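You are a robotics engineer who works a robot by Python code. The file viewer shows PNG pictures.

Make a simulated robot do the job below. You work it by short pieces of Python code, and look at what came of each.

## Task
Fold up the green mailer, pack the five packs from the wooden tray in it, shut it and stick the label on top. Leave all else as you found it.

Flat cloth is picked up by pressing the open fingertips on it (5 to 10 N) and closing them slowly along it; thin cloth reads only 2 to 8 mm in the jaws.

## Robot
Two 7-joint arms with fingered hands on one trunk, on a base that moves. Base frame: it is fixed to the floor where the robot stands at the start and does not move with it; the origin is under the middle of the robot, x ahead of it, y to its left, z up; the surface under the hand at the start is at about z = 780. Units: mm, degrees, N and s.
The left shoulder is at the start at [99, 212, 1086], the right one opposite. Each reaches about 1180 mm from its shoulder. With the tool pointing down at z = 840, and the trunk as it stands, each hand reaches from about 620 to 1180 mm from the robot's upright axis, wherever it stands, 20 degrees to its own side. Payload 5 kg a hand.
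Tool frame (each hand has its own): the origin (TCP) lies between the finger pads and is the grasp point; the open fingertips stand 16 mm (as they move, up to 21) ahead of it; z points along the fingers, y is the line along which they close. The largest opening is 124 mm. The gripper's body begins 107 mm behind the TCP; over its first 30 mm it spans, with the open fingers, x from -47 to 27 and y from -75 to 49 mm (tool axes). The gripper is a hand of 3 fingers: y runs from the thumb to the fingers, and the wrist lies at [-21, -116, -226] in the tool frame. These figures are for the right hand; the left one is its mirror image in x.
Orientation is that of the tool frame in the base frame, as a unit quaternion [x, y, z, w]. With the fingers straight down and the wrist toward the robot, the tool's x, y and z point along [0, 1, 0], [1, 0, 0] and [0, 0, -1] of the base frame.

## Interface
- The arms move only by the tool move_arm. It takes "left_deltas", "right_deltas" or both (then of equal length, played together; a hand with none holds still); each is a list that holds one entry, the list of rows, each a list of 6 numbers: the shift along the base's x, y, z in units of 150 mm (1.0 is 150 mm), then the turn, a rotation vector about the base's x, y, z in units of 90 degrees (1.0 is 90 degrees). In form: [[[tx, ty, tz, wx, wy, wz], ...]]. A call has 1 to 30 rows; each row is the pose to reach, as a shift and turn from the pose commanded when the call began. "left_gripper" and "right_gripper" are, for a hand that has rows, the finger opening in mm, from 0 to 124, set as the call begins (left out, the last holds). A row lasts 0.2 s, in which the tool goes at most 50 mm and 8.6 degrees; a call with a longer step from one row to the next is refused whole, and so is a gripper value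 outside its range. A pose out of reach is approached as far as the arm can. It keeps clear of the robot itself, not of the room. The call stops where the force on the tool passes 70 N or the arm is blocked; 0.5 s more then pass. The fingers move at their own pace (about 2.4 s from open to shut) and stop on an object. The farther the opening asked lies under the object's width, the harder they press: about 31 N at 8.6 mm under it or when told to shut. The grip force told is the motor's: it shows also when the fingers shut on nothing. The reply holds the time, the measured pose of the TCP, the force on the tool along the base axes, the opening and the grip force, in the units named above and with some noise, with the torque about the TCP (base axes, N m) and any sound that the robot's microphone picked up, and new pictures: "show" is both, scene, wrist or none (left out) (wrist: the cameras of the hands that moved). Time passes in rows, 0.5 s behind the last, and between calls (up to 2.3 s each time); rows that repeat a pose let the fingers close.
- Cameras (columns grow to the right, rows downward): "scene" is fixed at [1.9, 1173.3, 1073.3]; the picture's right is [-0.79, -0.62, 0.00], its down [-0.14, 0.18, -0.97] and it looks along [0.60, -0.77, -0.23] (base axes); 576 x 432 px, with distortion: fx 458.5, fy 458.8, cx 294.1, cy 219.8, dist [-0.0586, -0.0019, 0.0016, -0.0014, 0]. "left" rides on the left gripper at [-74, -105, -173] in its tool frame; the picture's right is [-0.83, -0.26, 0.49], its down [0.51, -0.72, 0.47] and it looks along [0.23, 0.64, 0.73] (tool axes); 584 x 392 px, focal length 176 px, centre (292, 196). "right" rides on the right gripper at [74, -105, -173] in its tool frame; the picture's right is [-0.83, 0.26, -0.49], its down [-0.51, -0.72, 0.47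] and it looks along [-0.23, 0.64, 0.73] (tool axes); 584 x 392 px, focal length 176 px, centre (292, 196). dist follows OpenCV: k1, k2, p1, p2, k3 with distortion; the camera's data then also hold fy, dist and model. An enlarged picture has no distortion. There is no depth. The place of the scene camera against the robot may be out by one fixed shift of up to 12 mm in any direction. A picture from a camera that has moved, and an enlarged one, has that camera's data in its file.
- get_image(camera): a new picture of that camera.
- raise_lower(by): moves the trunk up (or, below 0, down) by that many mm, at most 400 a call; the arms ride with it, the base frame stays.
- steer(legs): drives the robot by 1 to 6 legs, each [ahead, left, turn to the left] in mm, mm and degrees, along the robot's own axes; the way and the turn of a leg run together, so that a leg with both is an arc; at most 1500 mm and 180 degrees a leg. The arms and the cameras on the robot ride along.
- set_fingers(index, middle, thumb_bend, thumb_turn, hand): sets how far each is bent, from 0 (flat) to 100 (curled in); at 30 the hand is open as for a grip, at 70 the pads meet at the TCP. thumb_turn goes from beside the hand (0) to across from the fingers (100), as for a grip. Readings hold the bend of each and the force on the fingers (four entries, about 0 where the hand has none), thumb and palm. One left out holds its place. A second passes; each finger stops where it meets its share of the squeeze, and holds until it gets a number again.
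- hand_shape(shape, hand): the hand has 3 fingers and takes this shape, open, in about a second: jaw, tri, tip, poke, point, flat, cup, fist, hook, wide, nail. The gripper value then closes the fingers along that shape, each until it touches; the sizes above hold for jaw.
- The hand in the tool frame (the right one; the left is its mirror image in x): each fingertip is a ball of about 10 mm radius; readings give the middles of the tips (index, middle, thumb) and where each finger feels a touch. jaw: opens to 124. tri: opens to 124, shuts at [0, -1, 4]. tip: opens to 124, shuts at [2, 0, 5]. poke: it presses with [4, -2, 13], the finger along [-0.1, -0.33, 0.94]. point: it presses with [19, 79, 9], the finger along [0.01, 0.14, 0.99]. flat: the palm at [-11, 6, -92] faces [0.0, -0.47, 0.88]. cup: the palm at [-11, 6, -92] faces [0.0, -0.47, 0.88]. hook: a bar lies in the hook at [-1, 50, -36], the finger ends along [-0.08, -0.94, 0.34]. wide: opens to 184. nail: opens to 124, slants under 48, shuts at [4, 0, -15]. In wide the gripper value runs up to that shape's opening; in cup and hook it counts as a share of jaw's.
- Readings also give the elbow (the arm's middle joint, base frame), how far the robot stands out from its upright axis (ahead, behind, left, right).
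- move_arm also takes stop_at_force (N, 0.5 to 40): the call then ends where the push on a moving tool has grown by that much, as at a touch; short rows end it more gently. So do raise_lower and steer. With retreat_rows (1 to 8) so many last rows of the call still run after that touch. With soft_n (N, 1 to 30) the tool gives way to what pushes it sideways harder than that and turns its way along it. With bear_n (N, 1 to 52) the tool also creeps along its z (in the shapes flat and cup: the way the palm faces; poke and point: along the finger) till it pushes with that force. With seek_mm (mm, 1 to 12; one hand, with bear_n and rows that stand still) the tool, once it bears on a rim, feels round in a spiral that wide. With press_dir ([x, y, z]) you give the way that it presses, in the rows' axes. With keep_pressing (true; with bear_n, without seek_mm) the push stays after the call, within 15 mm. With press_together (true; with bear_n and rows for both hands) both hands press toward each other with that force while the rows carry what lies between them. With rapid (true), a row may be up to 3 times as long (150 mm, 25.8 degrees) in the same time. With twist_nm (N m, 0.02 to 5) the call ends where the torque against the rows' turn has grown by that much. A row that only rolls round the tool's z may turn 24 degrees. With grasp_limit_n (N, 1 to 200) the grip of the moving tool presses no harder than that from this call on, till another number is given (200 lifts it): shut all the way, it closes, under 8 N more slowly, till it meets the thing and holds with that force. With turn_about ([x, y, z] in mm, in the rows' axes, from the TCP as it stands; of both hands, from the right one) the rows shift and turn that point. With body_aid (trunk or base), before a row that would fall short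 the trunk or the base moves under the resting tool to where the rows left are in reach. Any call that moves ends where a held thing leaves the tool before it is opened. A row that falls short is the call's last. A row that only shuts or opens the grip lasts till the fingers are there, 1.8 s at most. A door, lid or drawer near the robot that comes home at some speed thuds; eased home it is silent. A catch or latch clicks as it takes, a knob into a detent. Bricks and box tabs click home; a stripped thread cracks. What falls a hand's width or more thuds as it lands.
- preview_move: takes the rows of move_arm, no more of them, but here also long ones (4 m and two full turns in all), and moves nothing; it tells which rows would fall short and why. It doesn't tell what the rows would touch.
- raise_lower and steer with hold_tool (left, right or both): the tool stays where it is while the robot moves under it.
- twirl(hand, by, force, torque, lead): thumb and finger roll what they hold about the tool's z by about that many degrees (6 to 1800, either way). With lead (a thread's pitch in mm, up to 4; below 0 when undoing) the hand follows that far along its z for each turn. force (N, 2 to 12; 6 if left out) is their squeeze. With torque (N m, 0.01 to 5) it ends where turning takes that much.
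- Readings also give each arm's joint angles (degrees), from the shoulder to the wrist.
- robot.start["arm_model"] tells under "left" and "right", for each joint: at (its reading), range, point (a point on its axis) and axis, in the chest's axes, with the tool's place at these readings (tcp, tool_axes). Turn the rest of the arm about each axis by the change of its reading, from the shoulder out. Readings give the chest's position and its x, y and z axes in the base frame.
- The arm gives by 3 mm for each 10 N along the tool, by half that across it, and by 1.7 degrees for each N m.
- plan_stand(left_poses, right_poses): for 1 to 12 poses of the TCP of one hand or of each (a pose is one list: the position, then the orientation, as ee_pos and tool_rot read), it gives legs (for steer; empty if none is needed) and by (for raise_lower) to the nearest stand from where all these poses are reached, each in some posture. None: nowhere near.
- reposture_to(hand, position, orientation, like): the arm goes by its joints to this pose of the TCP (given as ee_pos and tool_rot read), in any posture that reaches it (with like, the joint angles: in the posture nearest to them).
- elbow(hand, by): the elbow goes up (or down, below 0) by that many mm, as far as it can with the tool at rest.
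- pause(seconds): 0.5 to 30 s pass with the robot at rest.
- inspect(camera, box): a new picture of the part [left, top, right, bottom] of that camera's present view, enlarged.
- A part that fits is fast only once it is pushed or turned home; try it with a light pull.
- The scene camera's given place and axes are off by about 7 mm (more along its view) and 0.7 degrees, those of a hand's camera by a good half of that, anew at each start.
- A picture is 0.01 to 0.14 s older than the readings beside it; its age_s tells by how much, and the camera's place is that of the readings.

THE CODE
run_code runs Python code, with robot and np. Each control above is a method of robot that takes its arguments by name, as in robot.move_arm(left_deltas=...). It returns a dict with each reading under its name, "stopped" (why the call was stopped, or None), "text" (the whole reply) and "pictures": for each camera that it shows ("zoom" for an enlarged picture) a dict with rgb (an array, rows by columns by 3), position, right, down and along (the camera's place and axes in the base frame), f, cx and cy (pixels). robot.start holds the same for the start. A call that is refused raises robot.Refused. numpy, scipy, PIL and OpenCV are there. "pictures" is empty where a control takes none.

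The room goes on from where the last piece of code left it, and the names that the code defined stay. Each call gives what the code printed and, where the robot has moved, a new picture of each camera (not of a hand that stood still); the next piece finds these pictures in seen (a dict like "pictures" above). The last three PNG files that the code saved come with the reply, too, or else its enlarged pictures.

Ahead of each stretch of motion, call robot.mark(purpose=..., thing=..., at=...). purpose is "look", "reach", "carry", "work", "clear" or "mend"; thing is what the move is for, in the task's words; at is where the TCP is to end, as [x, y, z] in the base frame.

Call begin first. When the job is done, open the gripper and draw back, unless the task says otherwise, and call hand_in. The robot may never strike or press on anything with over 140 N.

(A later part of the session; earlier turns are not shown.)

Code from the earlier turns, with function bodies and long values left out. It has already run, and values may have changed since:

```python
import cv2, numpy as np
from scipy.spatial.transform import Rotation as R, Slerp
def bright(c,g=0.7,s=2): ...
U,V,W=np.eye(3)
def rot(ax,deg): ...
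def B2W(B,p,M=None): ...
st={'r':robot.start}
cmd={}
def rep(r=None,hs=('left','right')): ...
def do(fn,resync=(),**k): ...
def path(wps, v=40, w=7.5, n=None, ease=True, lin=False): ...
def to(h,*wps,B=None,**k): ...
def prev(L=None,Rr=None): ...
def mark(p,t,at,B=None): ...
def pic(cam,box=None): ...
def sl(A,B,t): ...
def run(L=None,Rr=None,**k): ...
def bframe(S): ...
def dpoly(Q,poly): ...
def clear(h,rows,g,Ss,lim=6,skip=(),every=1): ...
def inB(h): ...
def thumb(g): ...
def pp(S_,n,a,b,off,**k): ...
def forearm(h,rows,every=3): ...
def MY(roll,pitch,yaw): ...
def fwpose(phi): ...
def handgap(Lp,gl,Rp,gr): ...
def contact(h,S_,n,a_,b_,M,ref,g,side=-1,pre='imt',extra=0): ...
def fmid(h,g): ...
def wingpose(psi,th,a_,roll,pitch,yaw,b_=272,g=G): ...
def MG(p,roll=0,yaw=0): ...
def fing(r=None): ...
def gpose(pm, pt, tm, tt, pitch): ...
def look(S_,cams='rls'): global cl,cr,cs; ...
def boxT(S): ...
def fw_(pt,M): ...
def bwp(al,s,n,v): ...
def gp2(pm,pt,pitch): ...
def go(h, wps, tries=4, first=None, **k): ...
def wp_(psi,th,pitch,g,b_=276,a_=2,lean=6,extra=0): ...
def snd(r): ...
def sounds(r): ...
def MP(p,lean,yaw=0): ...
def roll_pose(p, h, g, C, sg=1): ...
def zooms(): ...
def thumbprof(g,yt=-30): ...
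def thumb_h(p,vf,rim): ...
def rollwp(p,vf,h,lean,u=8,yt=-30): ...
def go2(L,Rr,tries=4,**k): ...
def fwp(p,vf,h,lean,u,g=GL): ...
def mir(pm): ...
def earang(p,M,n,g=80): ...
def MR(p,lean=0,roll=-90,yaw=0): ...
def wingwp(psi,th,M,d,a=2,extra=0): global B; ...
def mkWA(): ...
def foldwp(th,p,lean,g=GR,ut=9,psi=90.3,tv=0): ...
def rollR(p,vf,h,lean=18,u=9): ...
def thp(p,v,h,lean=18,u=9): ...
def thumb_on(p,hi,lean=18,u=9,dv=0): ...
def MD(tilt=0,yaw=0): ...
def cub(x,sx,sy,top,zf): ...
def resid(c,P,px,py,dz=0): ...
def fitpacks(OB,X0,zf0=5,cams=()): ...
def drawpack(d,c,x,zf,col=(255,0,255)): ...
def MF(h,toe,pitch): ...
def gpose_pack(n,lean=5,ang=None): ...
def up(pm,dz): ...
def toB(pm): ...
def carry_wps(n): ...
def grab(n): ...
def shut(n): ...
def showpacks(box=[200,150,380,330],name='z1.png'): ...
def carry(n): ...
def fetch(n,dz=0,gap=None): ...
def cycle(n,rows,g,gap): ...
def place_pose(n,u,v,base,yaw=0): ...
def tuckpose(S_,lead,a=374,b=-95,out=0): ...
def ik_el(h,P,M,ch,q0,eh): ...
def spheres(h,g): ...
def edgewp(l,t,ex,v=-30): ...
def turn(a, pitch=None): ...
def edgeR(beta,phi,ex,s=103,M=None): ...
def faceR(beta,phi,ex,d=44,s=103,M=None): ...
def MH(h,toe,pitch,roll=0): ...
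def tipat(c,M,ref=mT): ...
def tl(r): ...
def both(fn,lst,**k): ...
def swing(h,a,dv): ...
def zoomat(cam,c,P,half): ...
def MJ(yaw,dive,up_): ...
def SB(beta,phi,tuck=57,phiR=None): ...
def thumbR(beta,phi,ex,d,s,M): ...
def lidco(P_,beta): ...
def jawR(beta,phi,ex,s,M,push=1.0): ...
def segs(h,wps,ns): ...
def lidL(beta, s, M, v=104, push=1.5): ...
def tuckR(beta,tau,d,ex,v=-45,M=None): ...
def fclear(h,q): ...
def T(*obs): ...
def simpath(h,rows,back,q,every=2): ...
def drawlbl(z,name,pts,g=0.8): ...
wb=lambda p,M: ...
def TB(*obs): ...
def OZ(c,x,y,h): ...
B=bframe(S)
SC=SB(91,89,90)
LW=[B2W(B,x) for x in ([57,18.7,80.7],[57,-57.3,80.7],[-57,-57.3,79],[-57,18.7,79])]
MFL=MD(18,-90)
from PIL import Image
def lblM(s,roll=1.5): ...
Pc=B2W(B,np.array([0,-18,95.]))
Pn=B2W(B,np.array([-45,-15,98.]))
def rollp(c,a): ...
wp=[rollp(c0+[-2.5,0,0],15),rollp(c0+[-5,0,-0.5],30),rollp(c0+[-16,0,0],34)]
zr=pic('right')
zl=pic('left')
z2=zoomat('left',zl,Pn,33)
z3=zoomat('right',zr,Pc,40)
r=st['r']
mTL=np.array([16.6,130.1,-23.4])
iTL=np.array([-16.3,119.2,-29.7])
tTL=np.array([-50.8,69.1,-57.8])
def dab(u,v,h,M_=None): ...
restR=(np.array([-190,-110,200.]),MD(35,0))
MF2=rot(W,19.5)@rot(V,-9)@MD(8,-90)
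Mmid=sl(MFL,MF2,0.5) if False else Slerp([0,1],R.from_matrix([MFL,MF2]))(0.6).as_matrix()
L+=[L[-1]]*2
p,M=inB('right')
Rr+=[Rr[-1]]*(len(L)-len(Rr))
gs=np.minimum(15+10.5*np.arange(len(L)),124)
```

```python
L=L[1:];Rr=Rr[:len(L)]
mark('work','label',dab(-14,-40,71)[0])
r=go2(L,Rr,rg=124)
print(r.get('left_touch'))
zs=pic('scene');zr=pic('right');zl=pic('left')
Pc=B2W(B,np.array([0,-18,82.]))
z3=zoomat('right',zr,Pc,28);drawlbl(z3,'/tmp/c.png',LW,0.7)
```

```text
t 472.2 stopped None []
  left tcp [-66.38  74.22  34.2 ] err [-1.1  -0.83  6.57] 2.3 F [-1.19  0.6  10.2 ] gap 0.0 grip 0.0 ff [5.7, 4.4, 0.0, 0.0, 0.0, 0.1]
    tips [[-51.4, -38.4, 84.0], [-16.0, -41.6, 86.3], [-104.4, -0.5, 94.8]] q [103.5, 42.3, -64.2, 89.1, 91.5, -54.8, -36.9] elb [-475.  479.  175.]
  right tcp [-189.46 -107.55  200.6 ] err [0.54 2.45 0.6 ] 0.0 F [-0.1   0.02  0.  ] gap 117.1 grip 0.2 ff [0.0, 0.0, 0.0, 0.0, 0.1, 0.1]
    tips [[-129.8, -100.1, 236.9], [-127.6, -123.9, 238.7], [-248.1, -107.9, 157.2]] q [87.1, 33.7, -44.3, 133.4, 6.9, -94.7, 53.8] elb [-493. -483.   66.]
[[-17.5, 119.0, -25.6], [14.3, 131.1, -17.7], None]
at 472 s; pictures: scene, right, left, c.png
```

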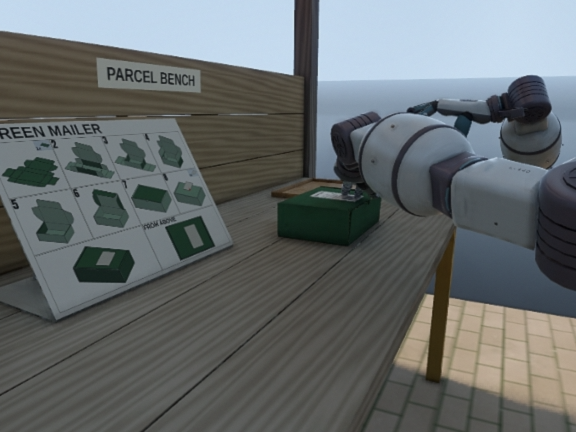

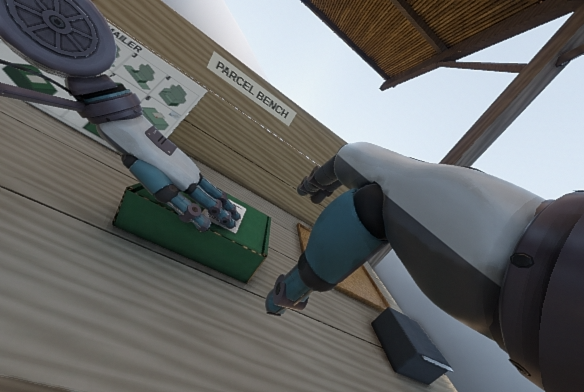

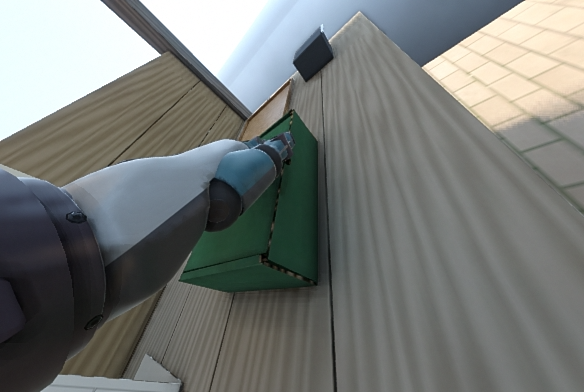

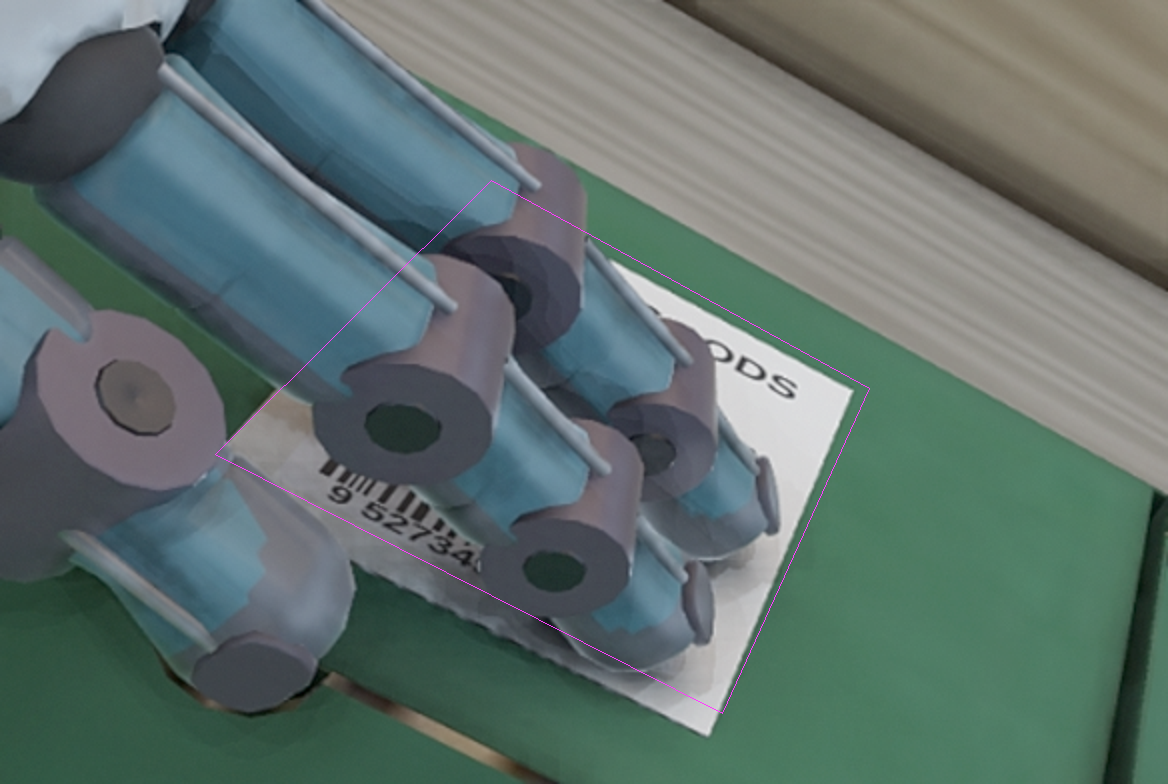

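```python
cur=(-14,-40)
for q,hh in (((-14,0),69),((41,0),70),((41,-40),70)):
    mid=((cur[0]+q[0])/2,(cur[1]+q[1])/2)
    L=segs('left',[dab(*cur,96),dab(*mid,104),dab(*q,97),dab(*q,88),dab(*q,hh)],[2,1,1,1,2]);L+=[L[-1]]*2
    mark('work','label',dab(*q,hh)[0])
    r=run(L,None,quiet=True);rep(r,('left',));print(r.get('left_touch'))
    cur=q
    if r['stopped']: break
zr=pic('right');z3=zoomat('right',zr,Pc,28);drawlbl(z3,'/tmp/c.png',LW,0.7)
```

```text
t 474.6 stopped None []
  left tcp [-66.2 114.8  33.2] err [-0.91 -0.25  7.57] 2.4 F [-1.09  0.16 12.5 ] gap 0.0 grip 0.0 ff [7.1, 4.3, 0.0, 0.0, 0.1, 0.0]
    tips [[-51.8, 2.2, 83.2], [-16.8, -1.3, 86.5], [-104.6, 40.4, 93.9]] q [103.0, 45.3, -63.6, 88.5, 95.2, -55.2, -41.4] elb [-490.  502.  179.]
[[-17.1, 118.7, -26.3], [14.5, 131.9, -18.8], None]
t 477.0 stopped None []
  left tcp [-10.83 114.97  35.7 ] err [-0.54 -0.08  9.07] 2.5 F [-0.23  1.6  10.4 ] gap 119.1 grip 0.1 ff [3.4, 7.3, 0.0, 0.1, 0.1, 0.0]
    tips [[5.1, 0.6, 88.2], [39.6, -1.1, 88.0], [-48.6, 40.0, 96.1]] q [105.2, 39.8, -63.0, 77.8, 96.5, -57.3, -46.6] elb [-461.  462.  178.]
[[-17.4, 119.3, -26.6], [13.9, 132.0, -20.5], None]
t 479.3 stopped None []
  left tcp [-10.63  75.54  34.3 ] err [-0.35  0.48  7.67] 2.7 F [-1.27  3.7  11.4 ] gap 0.1 grip 0.0 ff [6.6, 4.2, 0.0, 0.0, 0.1, 0.1]
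    tips [[5.5, -38.9, 85.8], [40.5, -40.4, 86.7], [-48.5, 0.9, 95.1]] q [105.2, 37.0, -63.4, 78.2, 93.8, -56.3, -43.4] elb [-448.  448.  176.]
[[-16.4, 120.2, -25.6], [14.4, 132.5, -19.3], None]
at 479 s; pictures: scene, left, c.png
```

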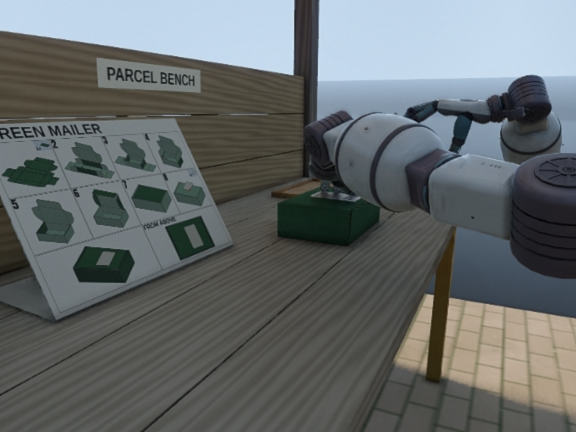

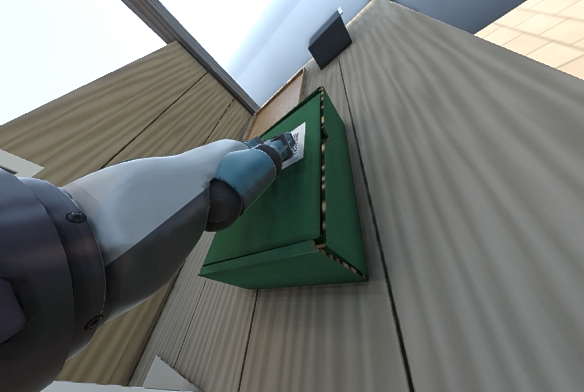

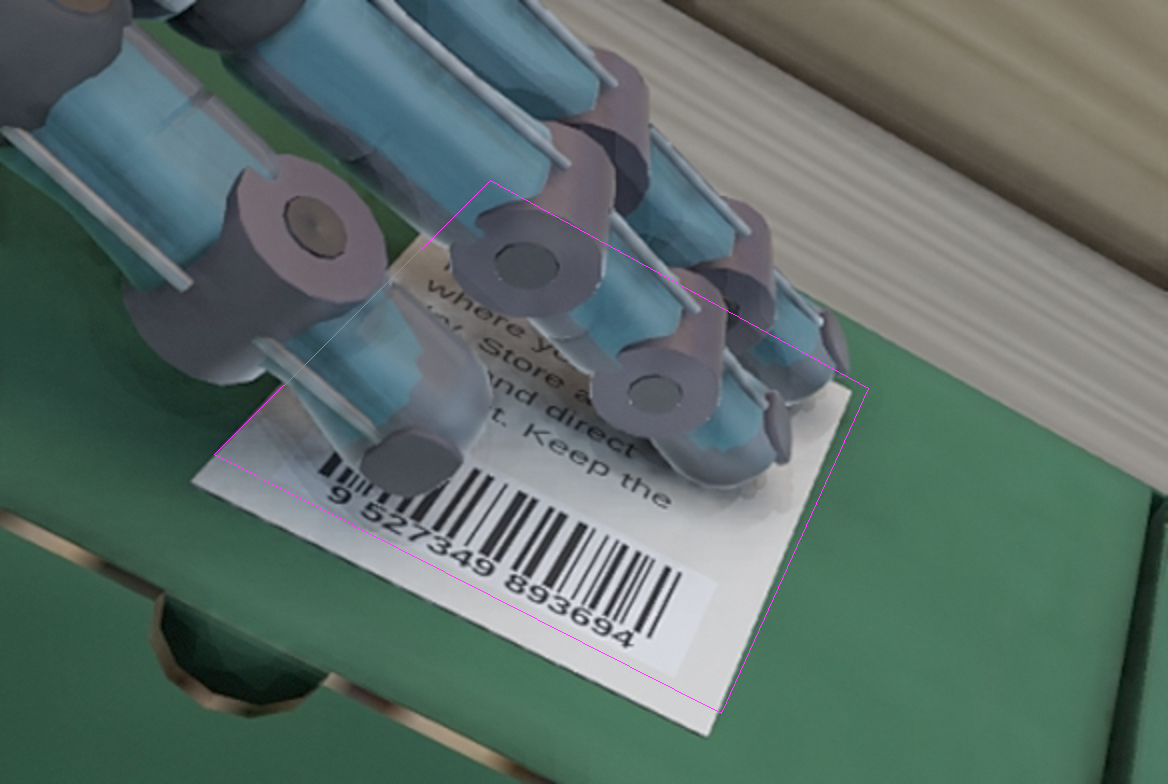

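```python
zs=pic('scene');zl=pic('left')
Pn=B2W(B,np.array([-35,-15,80.]))
z1=zoomat('scene',zs,Pn,18);bright(z1,0.6,2).save('/tmp/a.png')
z2=zoomat('left',zl,B2W(B,np.array([-45,-5,80.])),33);bright(z2,0.8,2).save('/tmp/b.png')
```

```text
at 482 s; pictures: a.png, b.png
```

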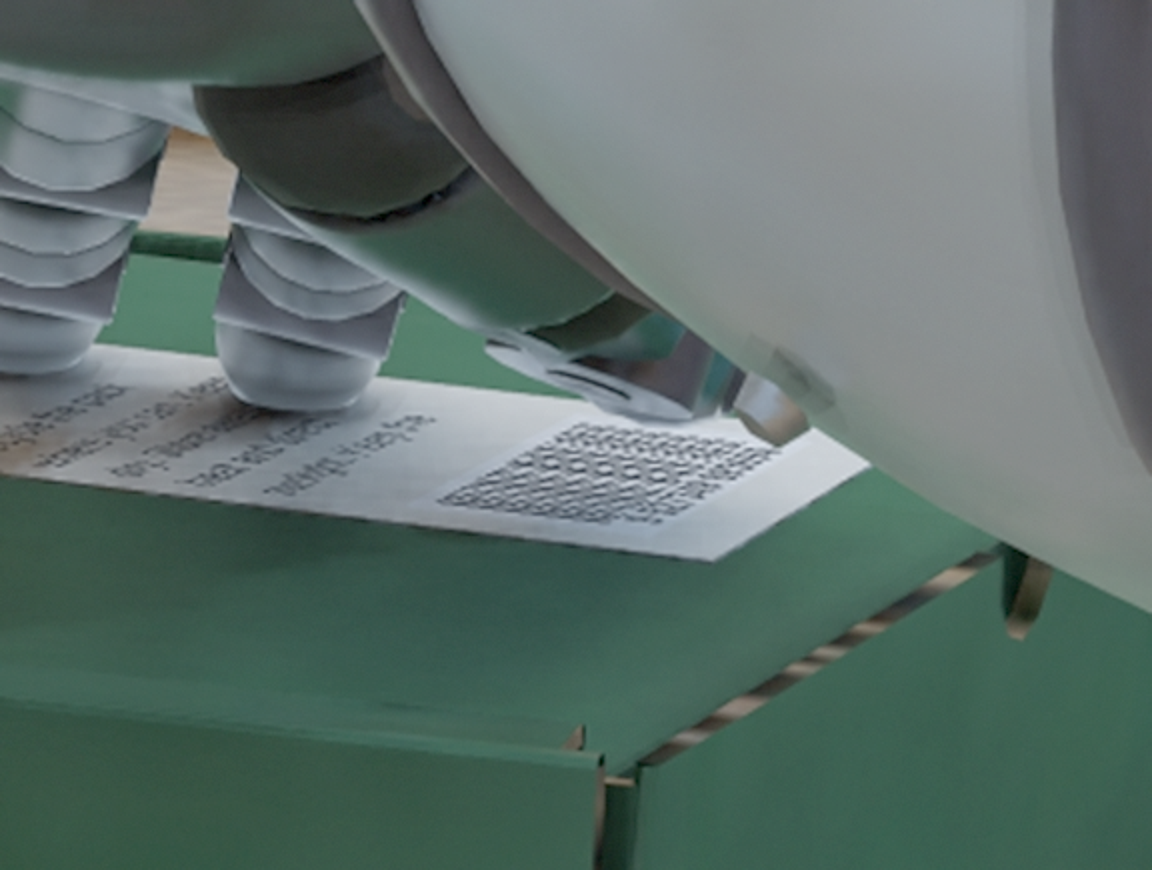

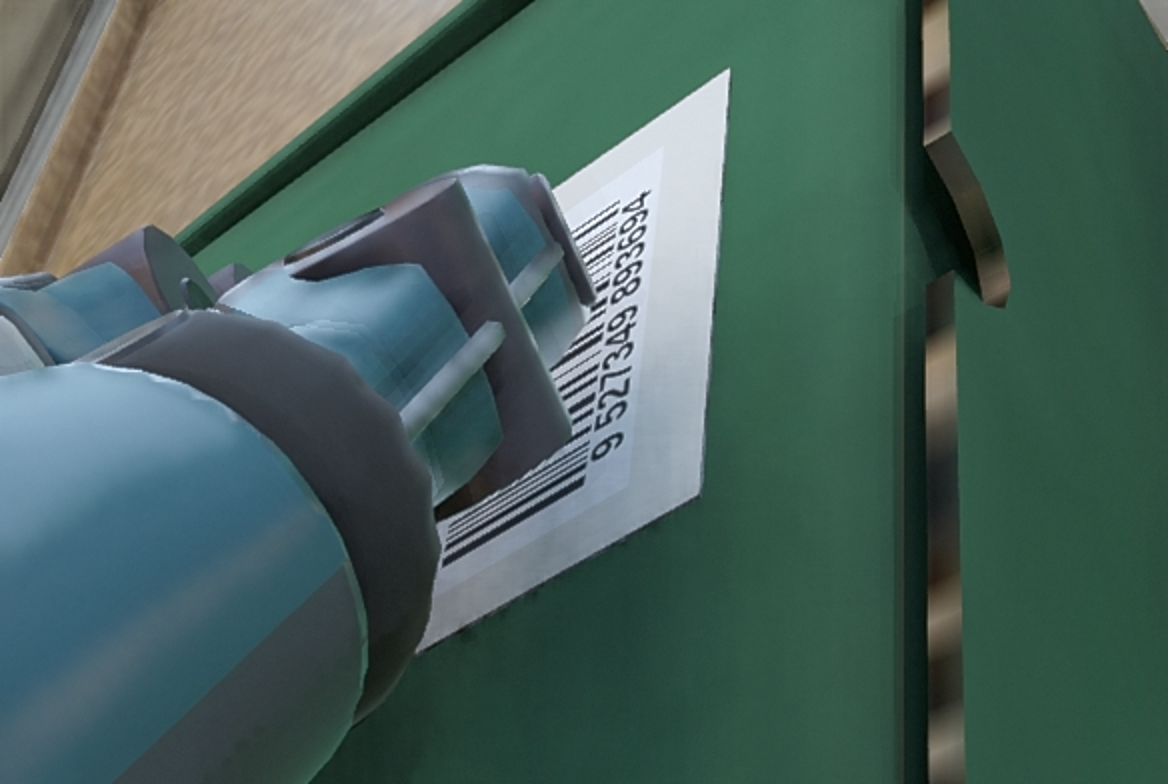

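```python
for q,hh in (((24,-19),66.5),((2,-19),66.5)):
    mid=((cur[0]+q[0])/2,(cur[1]+q[1])/2)
    L=segs('left',[dab(*cur,95),dab(*mid,101),dab(*q,95),dab(*q,86),dab(*q,hh)],[2,1,1,1,2]);L+=[L[-1]]*3
    mark('work','label',dab(*q,hh)[0])
    r=run(L,None,quiet=True);rep(r,('left',));print(r.get('left_touch'))
    cur=q
    if r['stopped']: break
zr=pic('right');z3=zoomat('right',zr,Pc,28);drawlbl(z3,'/tmp/c.png',LW,0.7)
restL=(np.array([-190,215,170.]),MF2)
Lr=segs('left',[dab(*cur,100)],[2]);Lr+=path([Lr[-1],B2W(B,*dab(-10,-5,150)),B2W(B,*restL)],v=40)
prev(Lr,None);clear('left',Lr,-1,SC,lim=10);forearm('left',Lr,2);print([handgap(l,-1,cmd['right'],124)[0] for l in Lr])
```

```text
t 484.4 stopped None []
  left tcp [-27.46  95.83  32.4 ] err [-0.17 -0.23  9.27] 3.1 F [-0.91  3.92 11.7 ] gap 0.1 grip 0.0 ff [10.0, 2.4, 0.0, 0.0, 0.0, 0.0]
    tips [[-10.9, -18.8, 87.1], [21.3, -20.0, 88.4], [-65.4, 21.7, 93.8]] q [103.8, 40.2, -62.8, 81.4, 94.8, -55.8, -43.7] elb [-463.  469.  170.]
[[-17.1, 119.6, -26.6], [13.3, 132.6, -20.6], None]
t 486.9 stopped None []
  left tcp [-51.21  96.29  31.4 ] err [-1.92  0.23  8.27] 3.1 F [-1.11 -0.35 12.9 ] gap 0.1 grip 0.0 ff [7.6, 6.1, 0.1, 0.1, 0.0, 0.1]
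    tips [[-35.0, -18.4, 83.7], [-0.6, -18.1, 84.8], [-89.2, 22.1, 92.7]] q [103.5, 42.6, -64.0, 86.0, 94.2, -54.4, -40.9] elb [-480.  485.  176.]
[[-16.7, 119.9, -25.8], [15.1, 132.2, -20.7], None]
every row is in reach
left fingertips at the last pose, as now bent (base frame): [[420.0, 319.0, 995.0], [454.0, 325.0, 996.0], [360.0, 343.0, 1009.0]]
0 [107. 124.  40.] fw:tT+7i lid:mT-6o
1 [107. 124.  57.] 
2 [104. 128.  76.] 
3 [ 92. 141. 111.] 
4 [ 70. 161. 136.] 
5 [ 43. 184. 154.] 
6 [ 13. 207. 164.] 
7 [-18. 231. 169.] 
8 [-34. 243. 170.] 
  forearm 0 134 0.0 [106, 42, -65, 85, 93, -57, -39] [-314, 507, 187]
  forearm 2 161 0.0 [108, 42, -64, 86, 94, -60, -38] [-312, 511, 203]
  forearm 4 207 0.0 [110, 48, -62, 92, 96, -63, -35] [-336, 545, 228]
  forearm 6 238 0.0 [110, 56, -60, 101, 100, -65, -34] [-387, 592, 242]
  forearm 8 257 0.0 [108, 63, -58, 107, 103, -65, -35] [-436, 625, 247]
[169, 157, 147, 133, 125, 131, 148, 170, 180]
at 488 s; pictures: scene, left, c.png
```

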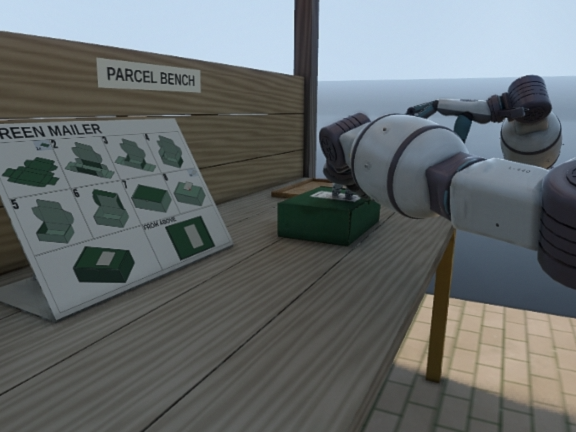

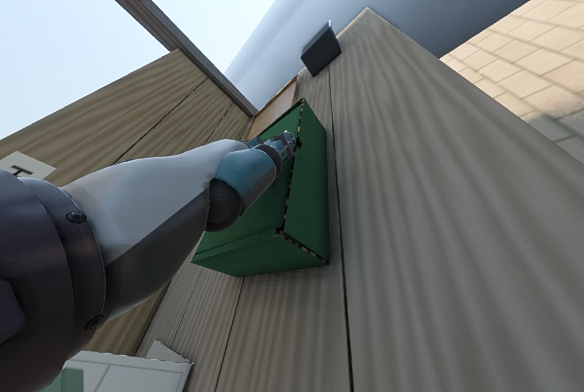

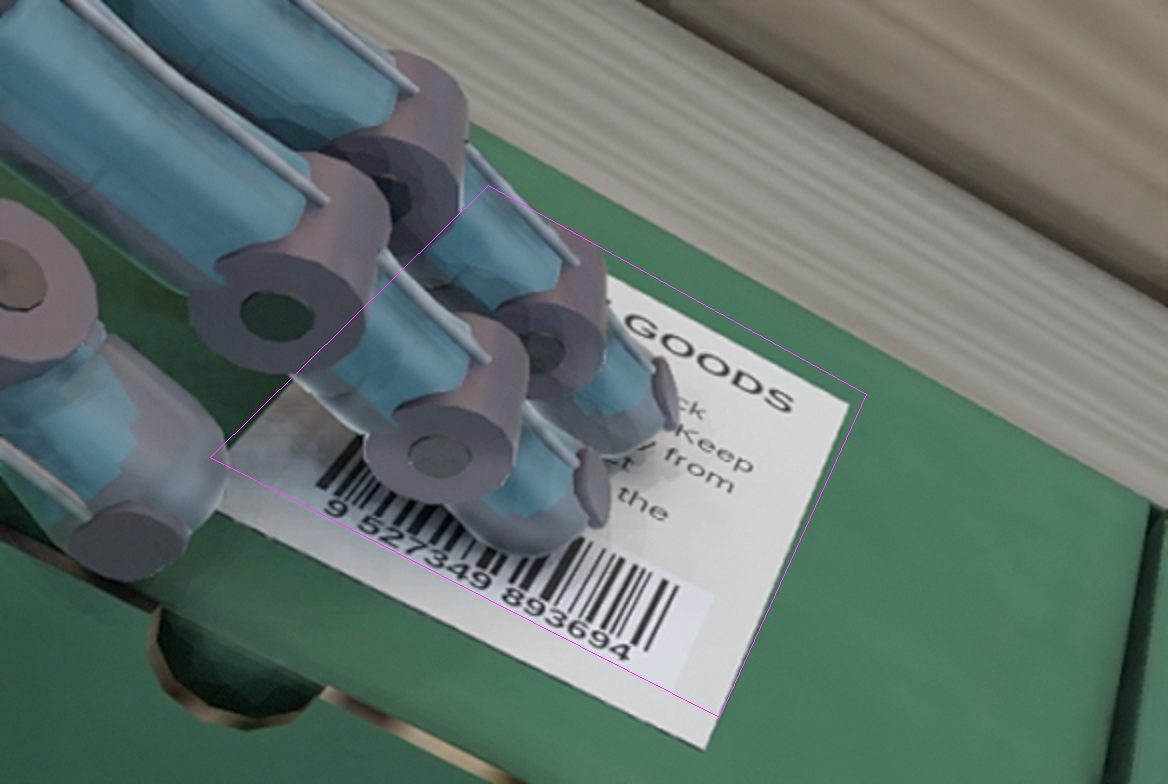

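```python
restL=(np.array([-170,190,170.]),MF2)
Lr=segs('left',[dab(*cur,100)],[2]);Lr+=path([Lr[-1],B2W(B,*dab(-10,-8,150)),B2W(B,*restL)],v=40)
mark('clear','label',restL[0])
r=run(Lr,None,lg=124)
zs=pic('scene');zr=pic('right');zl=pic('left')
Pb=B2W(B,np.array([0,0,55.]))
z1=zoomat('scene',zs,Pb,42);bright(z1,0.6,2).save('/tmp/a.png')
z2=zoomat('left',zl,Pb,55);bright(z2,0.75,2).save('/tmp/b.png')
z3=zoomat('right',zr,Pb,65);bright(z3,0.7,2).save('/tmp/c.png')
```

```text
t 489.9 stopped None []
  left tcp [-171.52  189.68  170.3 ] err [-1.52 -0.32  0.3 ] 0.3 F [-0.09 -1.21 -0.4 ] gap 0.1 grip 0.0 ff [0.0, 0.0, 0.0, 0.0, 0.0, 0.0]
    tips [[-154.3, 74.8, 213.6], [-120.7, 73.2, 215.1], [-208.6, 112.5, 228.3]] q [108.8, 59.6, -58.1, 105.0, 100.5, -64.9, -32.7] elb [-564.  580.  244.]
  right tcp [-187.71 -107.15  199.9 ] err [ 2.29  2.85 -0.1 ] 0.2 F [-0.51  0.02 -0.1 ] gap 117.1 grip 0.0 ff [0.0, 0.1, 0.2, 0.0, 0.0, 0.0]
    tips [[-128.0, -99.8, 236.2], [-125.9, -123.6, 238.0], [-246.3, -107.4, 156.5]] q [87.1, 33.7, -44.2, 133.4, 7.1, -94.7, 53.8] elb [-494. -484.   65.]
at 491 s; pictures: scene, left, a.png, b.png, c.png
```

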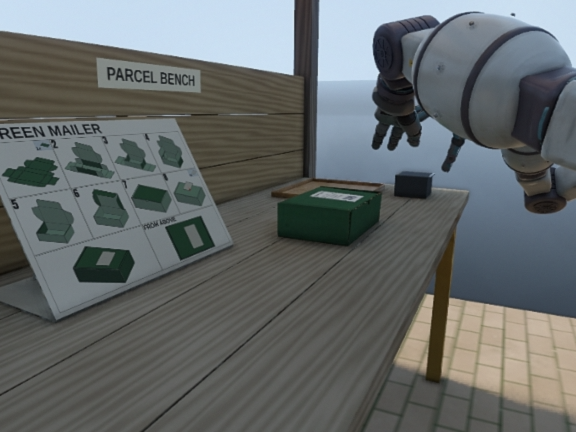

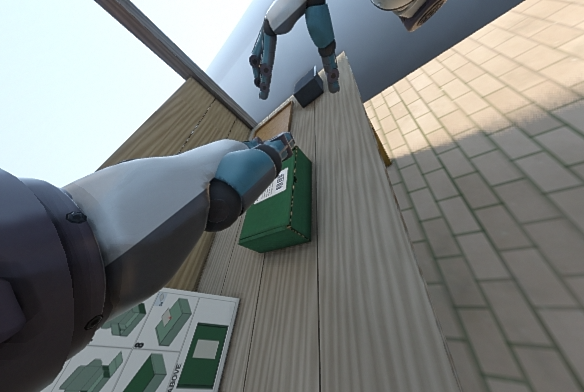

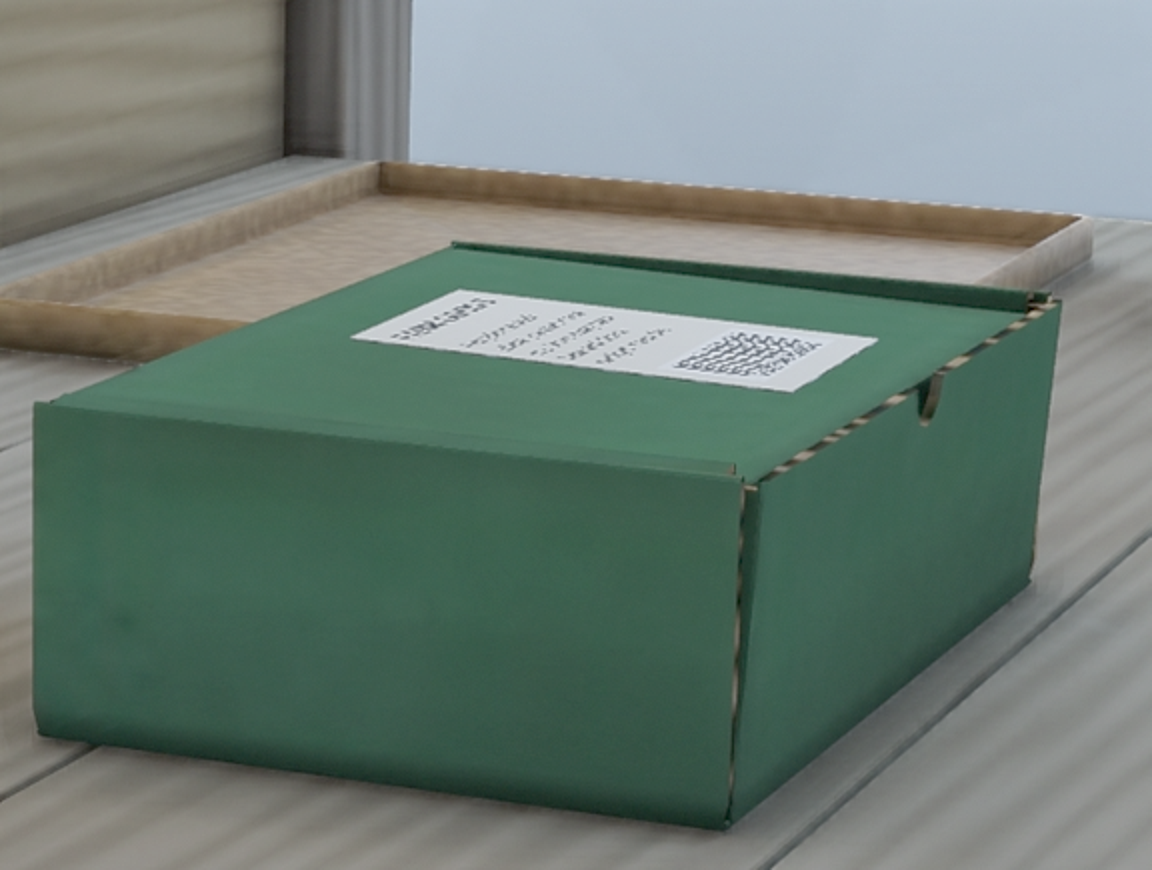

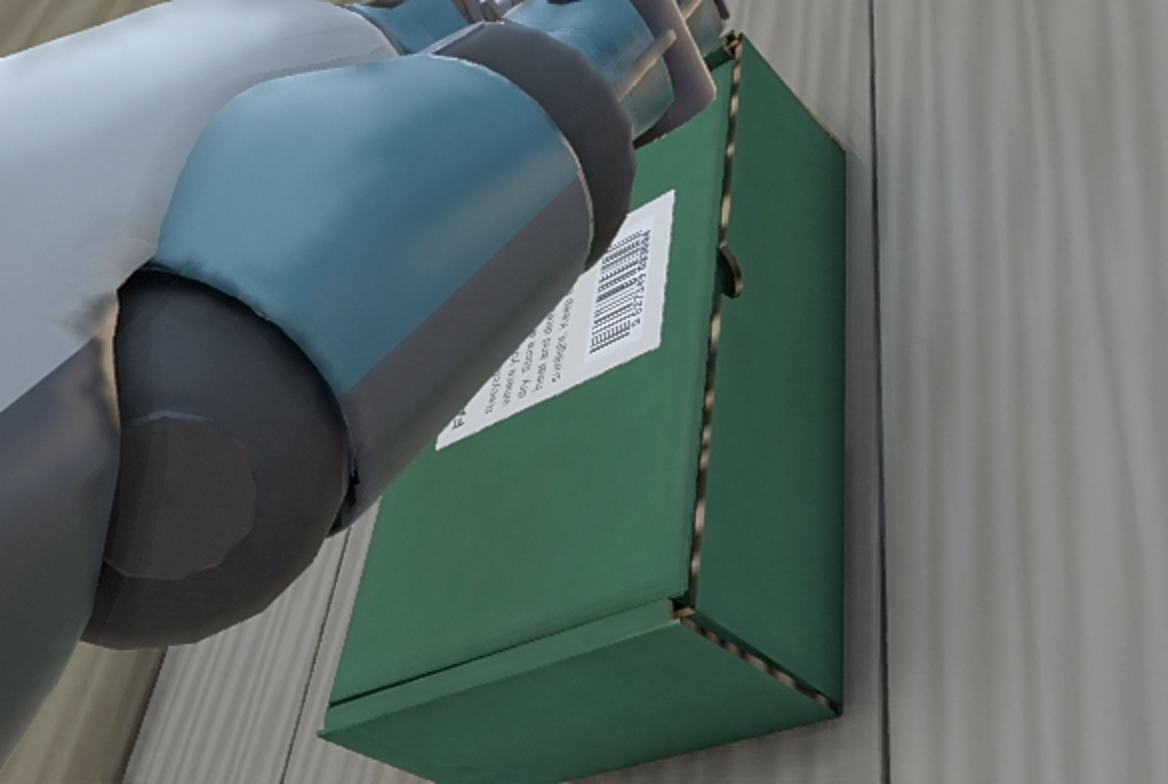

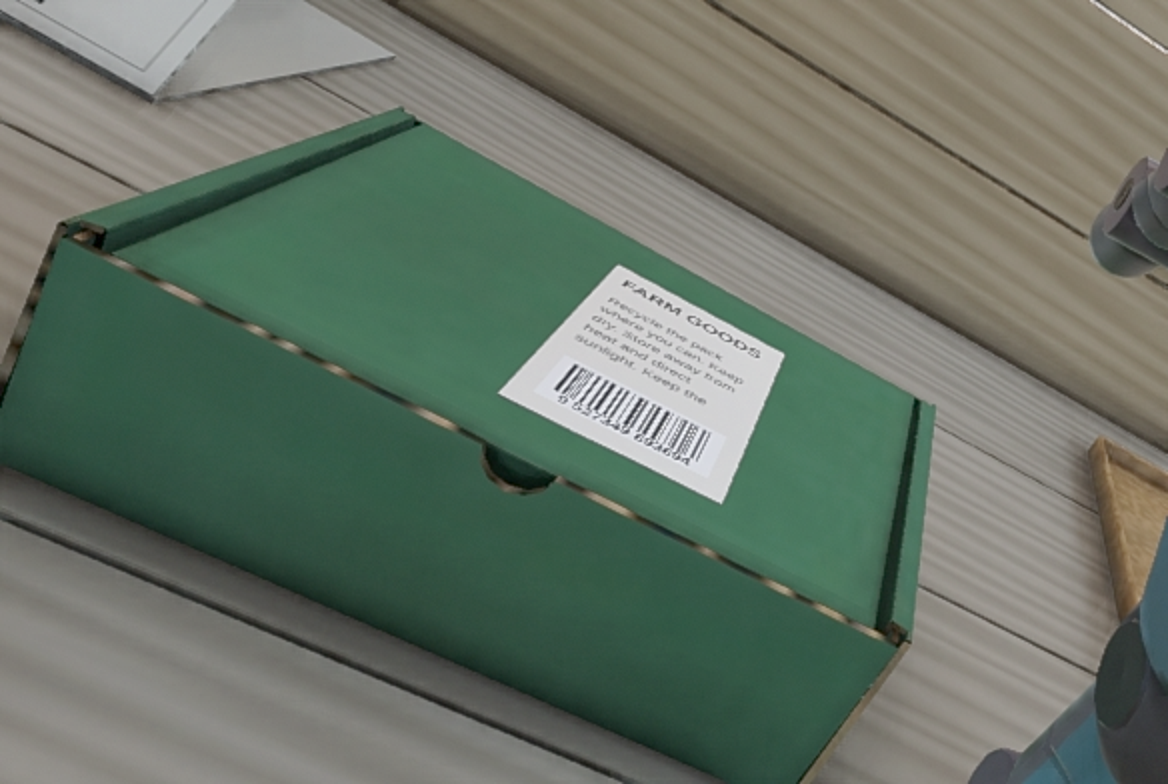

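```python
print('FL',TB((z1,351,337),(z2,437,449),(z3,618,265)))
print('FR',TB((z1,458,289),(z3,785,353)))
print('NL',TB((z1,793,392),(z2,659,347),(z3,500,393)))
print('NR',TB((z1,878,339),(z2,675,190),(z3,722,503)))
print('rim rear-left',TB((z1,35,403),(z2,319,735),(z3,403,108)),'front-left',TB((z1,742,478),(z2,680,618),(z3,63,224)))
print('rim rear-right',TB((z1,453,241),(z3,935,405)),'front-right',TB((z1,1052,294),(z3,913,638)))
r=do(robot.pause,seconds=3);rep(r)
zs=pic('scene')
a=robot.start['pictures']['scene']['rgb'];b=zs['rgb']
Image.fromarray(np.vstack([a[90:340],b[90:340]])).resize((1152,1000),Image.LANCZOS).save('/tmp/cmp.png')
z1b=zoomat('scene',zs,Pb,42);bright(z1b,0.6,2).save('/tmp/a.png')
print([l for l in r['text'].split('\n') if 'shape' in l or 'bend' in l or 'gap' in l])
```

```text
FL (array([53. , 20.2, 80.9]), array([0.6, 1.4, 1.1]))
FR (array([ 55.8, -55.5,  81.5]), array([0.7, 0.7]))
NL (array([-60.6,  18. ,  77.5]), array([0.1, 1.1, 1.2]))
NR (array([-59. , -57.7,  77.4]), array([0.4, 1.3, 1. ]))
rim rear-left (array([ 86.2, 128.3,  80.3]), array([0.4, 1.5, 1.4])) front-left (array([-85. , 127.8,  80.5]), array([0.6, 0.9, 0.7]))
rim rear-right (array([  87. , -129. ,   80.8]), array([0.5, 0.5])) front-right (array([ -83.8, -129.9,   80.9]), array([1.2, 1.2]))
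t 496.1 stopped None []
  left tcp [-171.86  189.97  170.5 ] err [-1.86 -0.03  0.5 ] 0.2 F [-0.02 -0.1   0.3 ] gap 0.1 grip 0.1 ff [0.0, 0.0, 0.1, 0.0, 0.0, 0.0]
    tips [[-154.6, 75.1, 213.8], [-121.0, 73.5, 215.2], [-208.9, 112.8, 228.6]] q [108.8, 59.5, -58.1, 104.9, 100.6, -65.0, -32.7] elb [-564.  580.  244.]
  right tcp [-187.57 -106.98  199.8 ] err [ 2.43  3.02 -0.2 ] 0.2 F [-0.    0.41 -0.2 ] gap 117.1 grip 0.0 ff [0.0, 0.0, 0.0, 0.0, 0.1, 0.1]
    tips [[-127.9, -99.6, 236.1], [-125.8, -123.4, 237.9], [-246.2, -107.3, 156.4]] q [87.1, 33.7, -44.2, 133.4, 7.0, -94.7, 53.7] elb [-494. -484.   65.]
['left_finger_gap: 0.1', 'left_shape: flat', 'left_bend: [0.0, 0.0, 71.0, 0.0]', 'right_finger_gap: 117.1', 'right_shape: jaw', 'right_bend: [30.0, 30.0, 34.0, 97.0]']
at 497 s; pictures: scene, cmp.png, a.png
```

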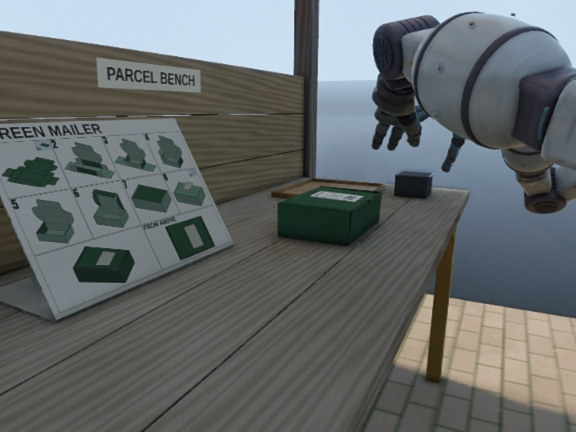

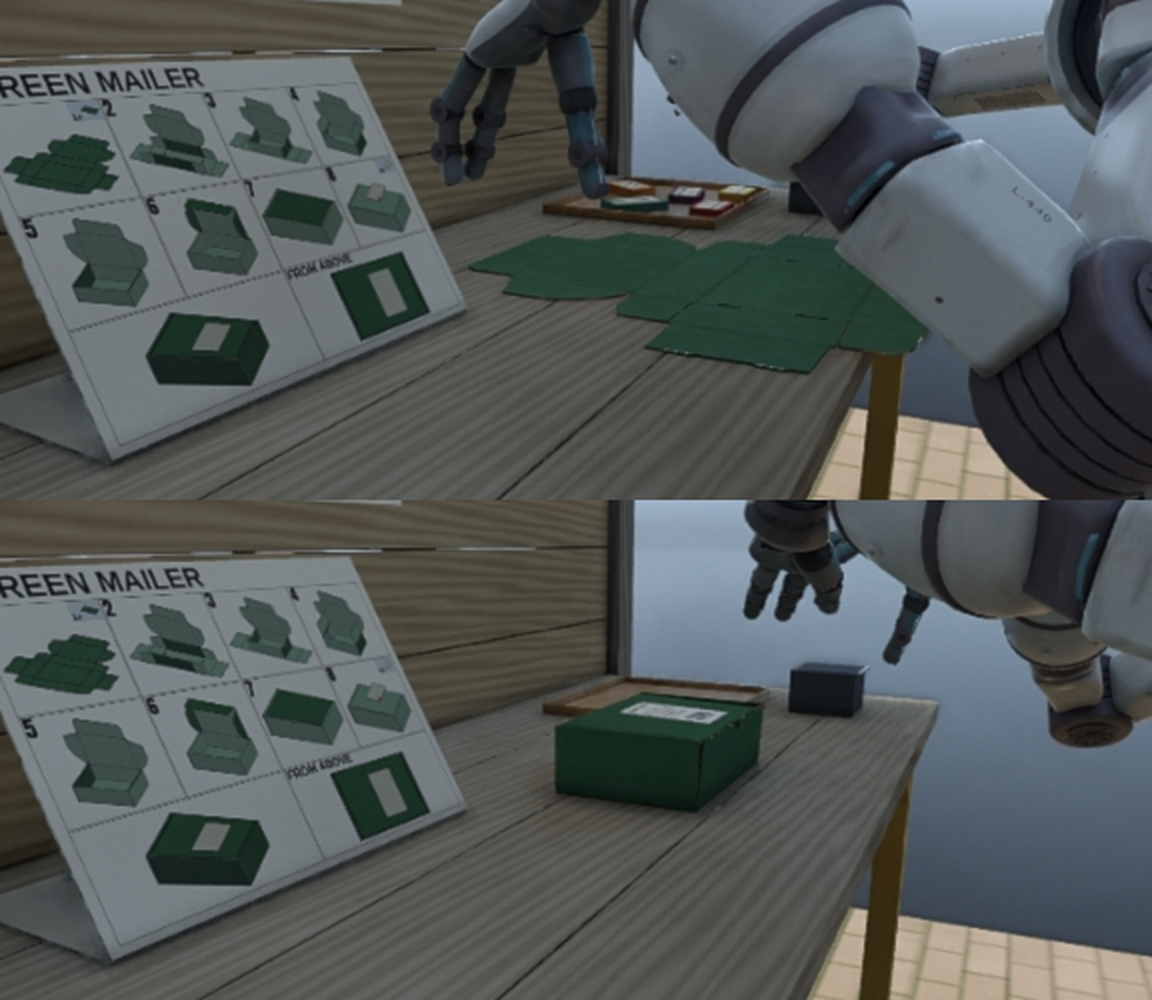

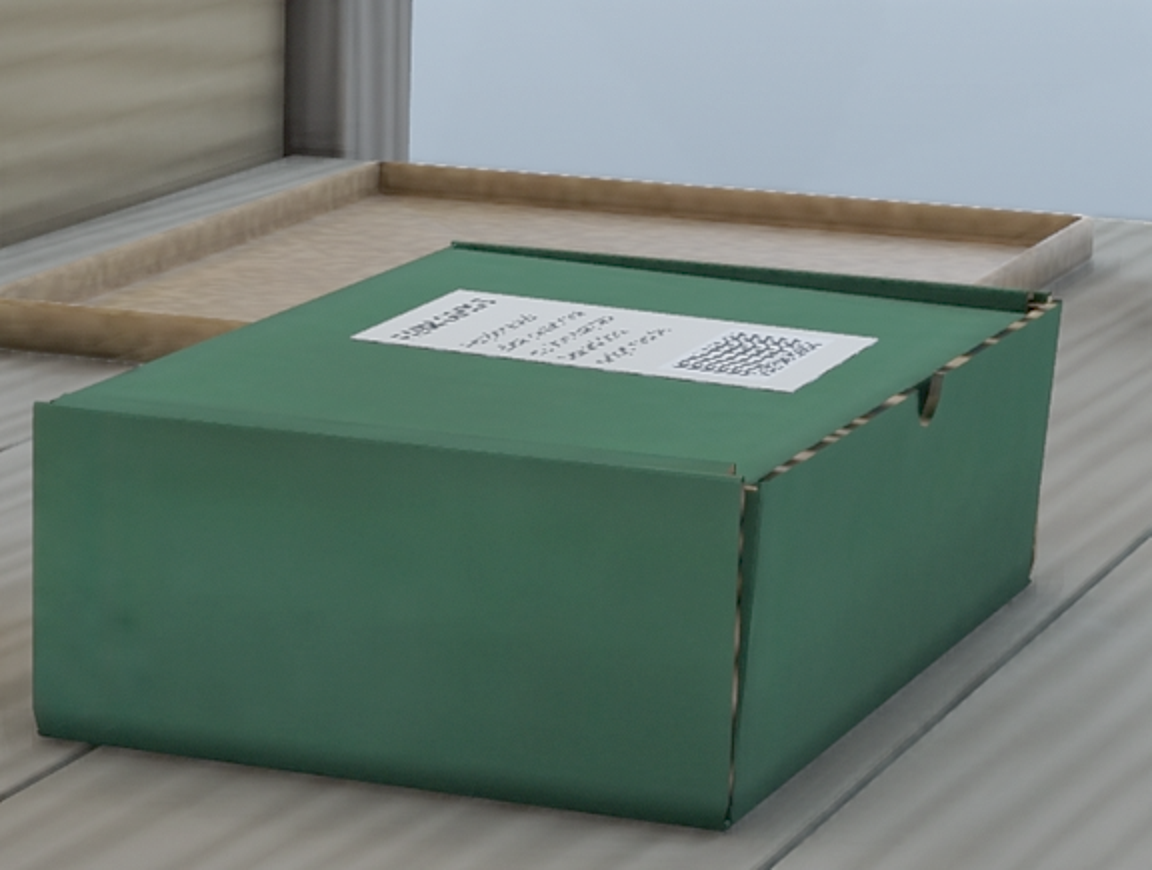

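```python
clear('left',[cmd['left']],124,SC,lim=40);print(handgap(cmd['left'],124,cmd['right'],124))
mark('clear','green mailer',inB('left')[0])
r=do(robot.hand_shape,shape='jaw',hand='left');rep(r)
```

```text
0 [-14. 218. 170.] 
(203, 'mP', 'iD')
t 497.7 stopped None []
  left tcp [-171.82  190.16  170.4 ] err [-1.82  0.16  0.4 ] 0.2 F [0.29 0.34 0.  ] gap 120.2 grip 0.1 ff [0.0, 0.0, 0.0, 0.1, 0.0, 0.1]
    tips [[-156.8, 116.7, 176.5], [-131.6, 122.7, 178.6], [-202.3, 244.7, 155.0]] q [108.8, 59.5, -58.1, 104.9, 100.6, -65.0, -32.8] elb [-564.  580.  244.]
  right tcp [-187.57 -106.98  199.8 ] err [ 2.43  3.02 -0.2 ] 0.2 F [ 0.73 -0.38  0.8 ] gap 117.1 grip 0.0 ff [0.0, 0.0, 0.0, 0.0, 0.0, 0.0]
    tips [[-127.9, -99.6, 236.1], [-125.8, -123.4, 237.9], [-246.2, -107.3, 156.4]] q [87.1, 33.7, -44.2, 133.4, 7.0, -94.7, 53.8] elb [-494. -484.   65.]
at 498 s; pictures: scene, left
```

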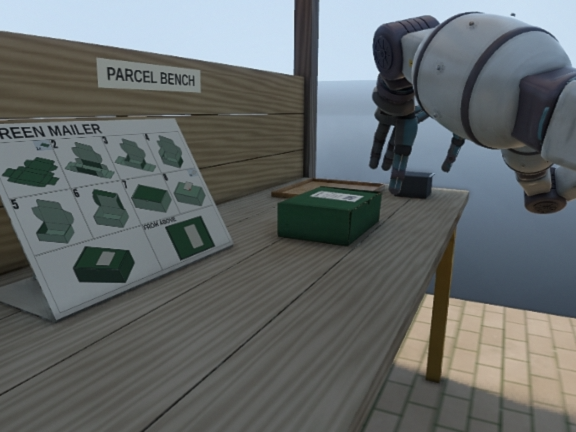

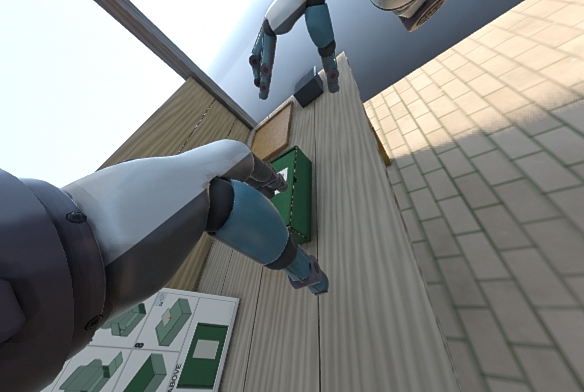

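Request:
hand_in()

```text
Handed in.
```

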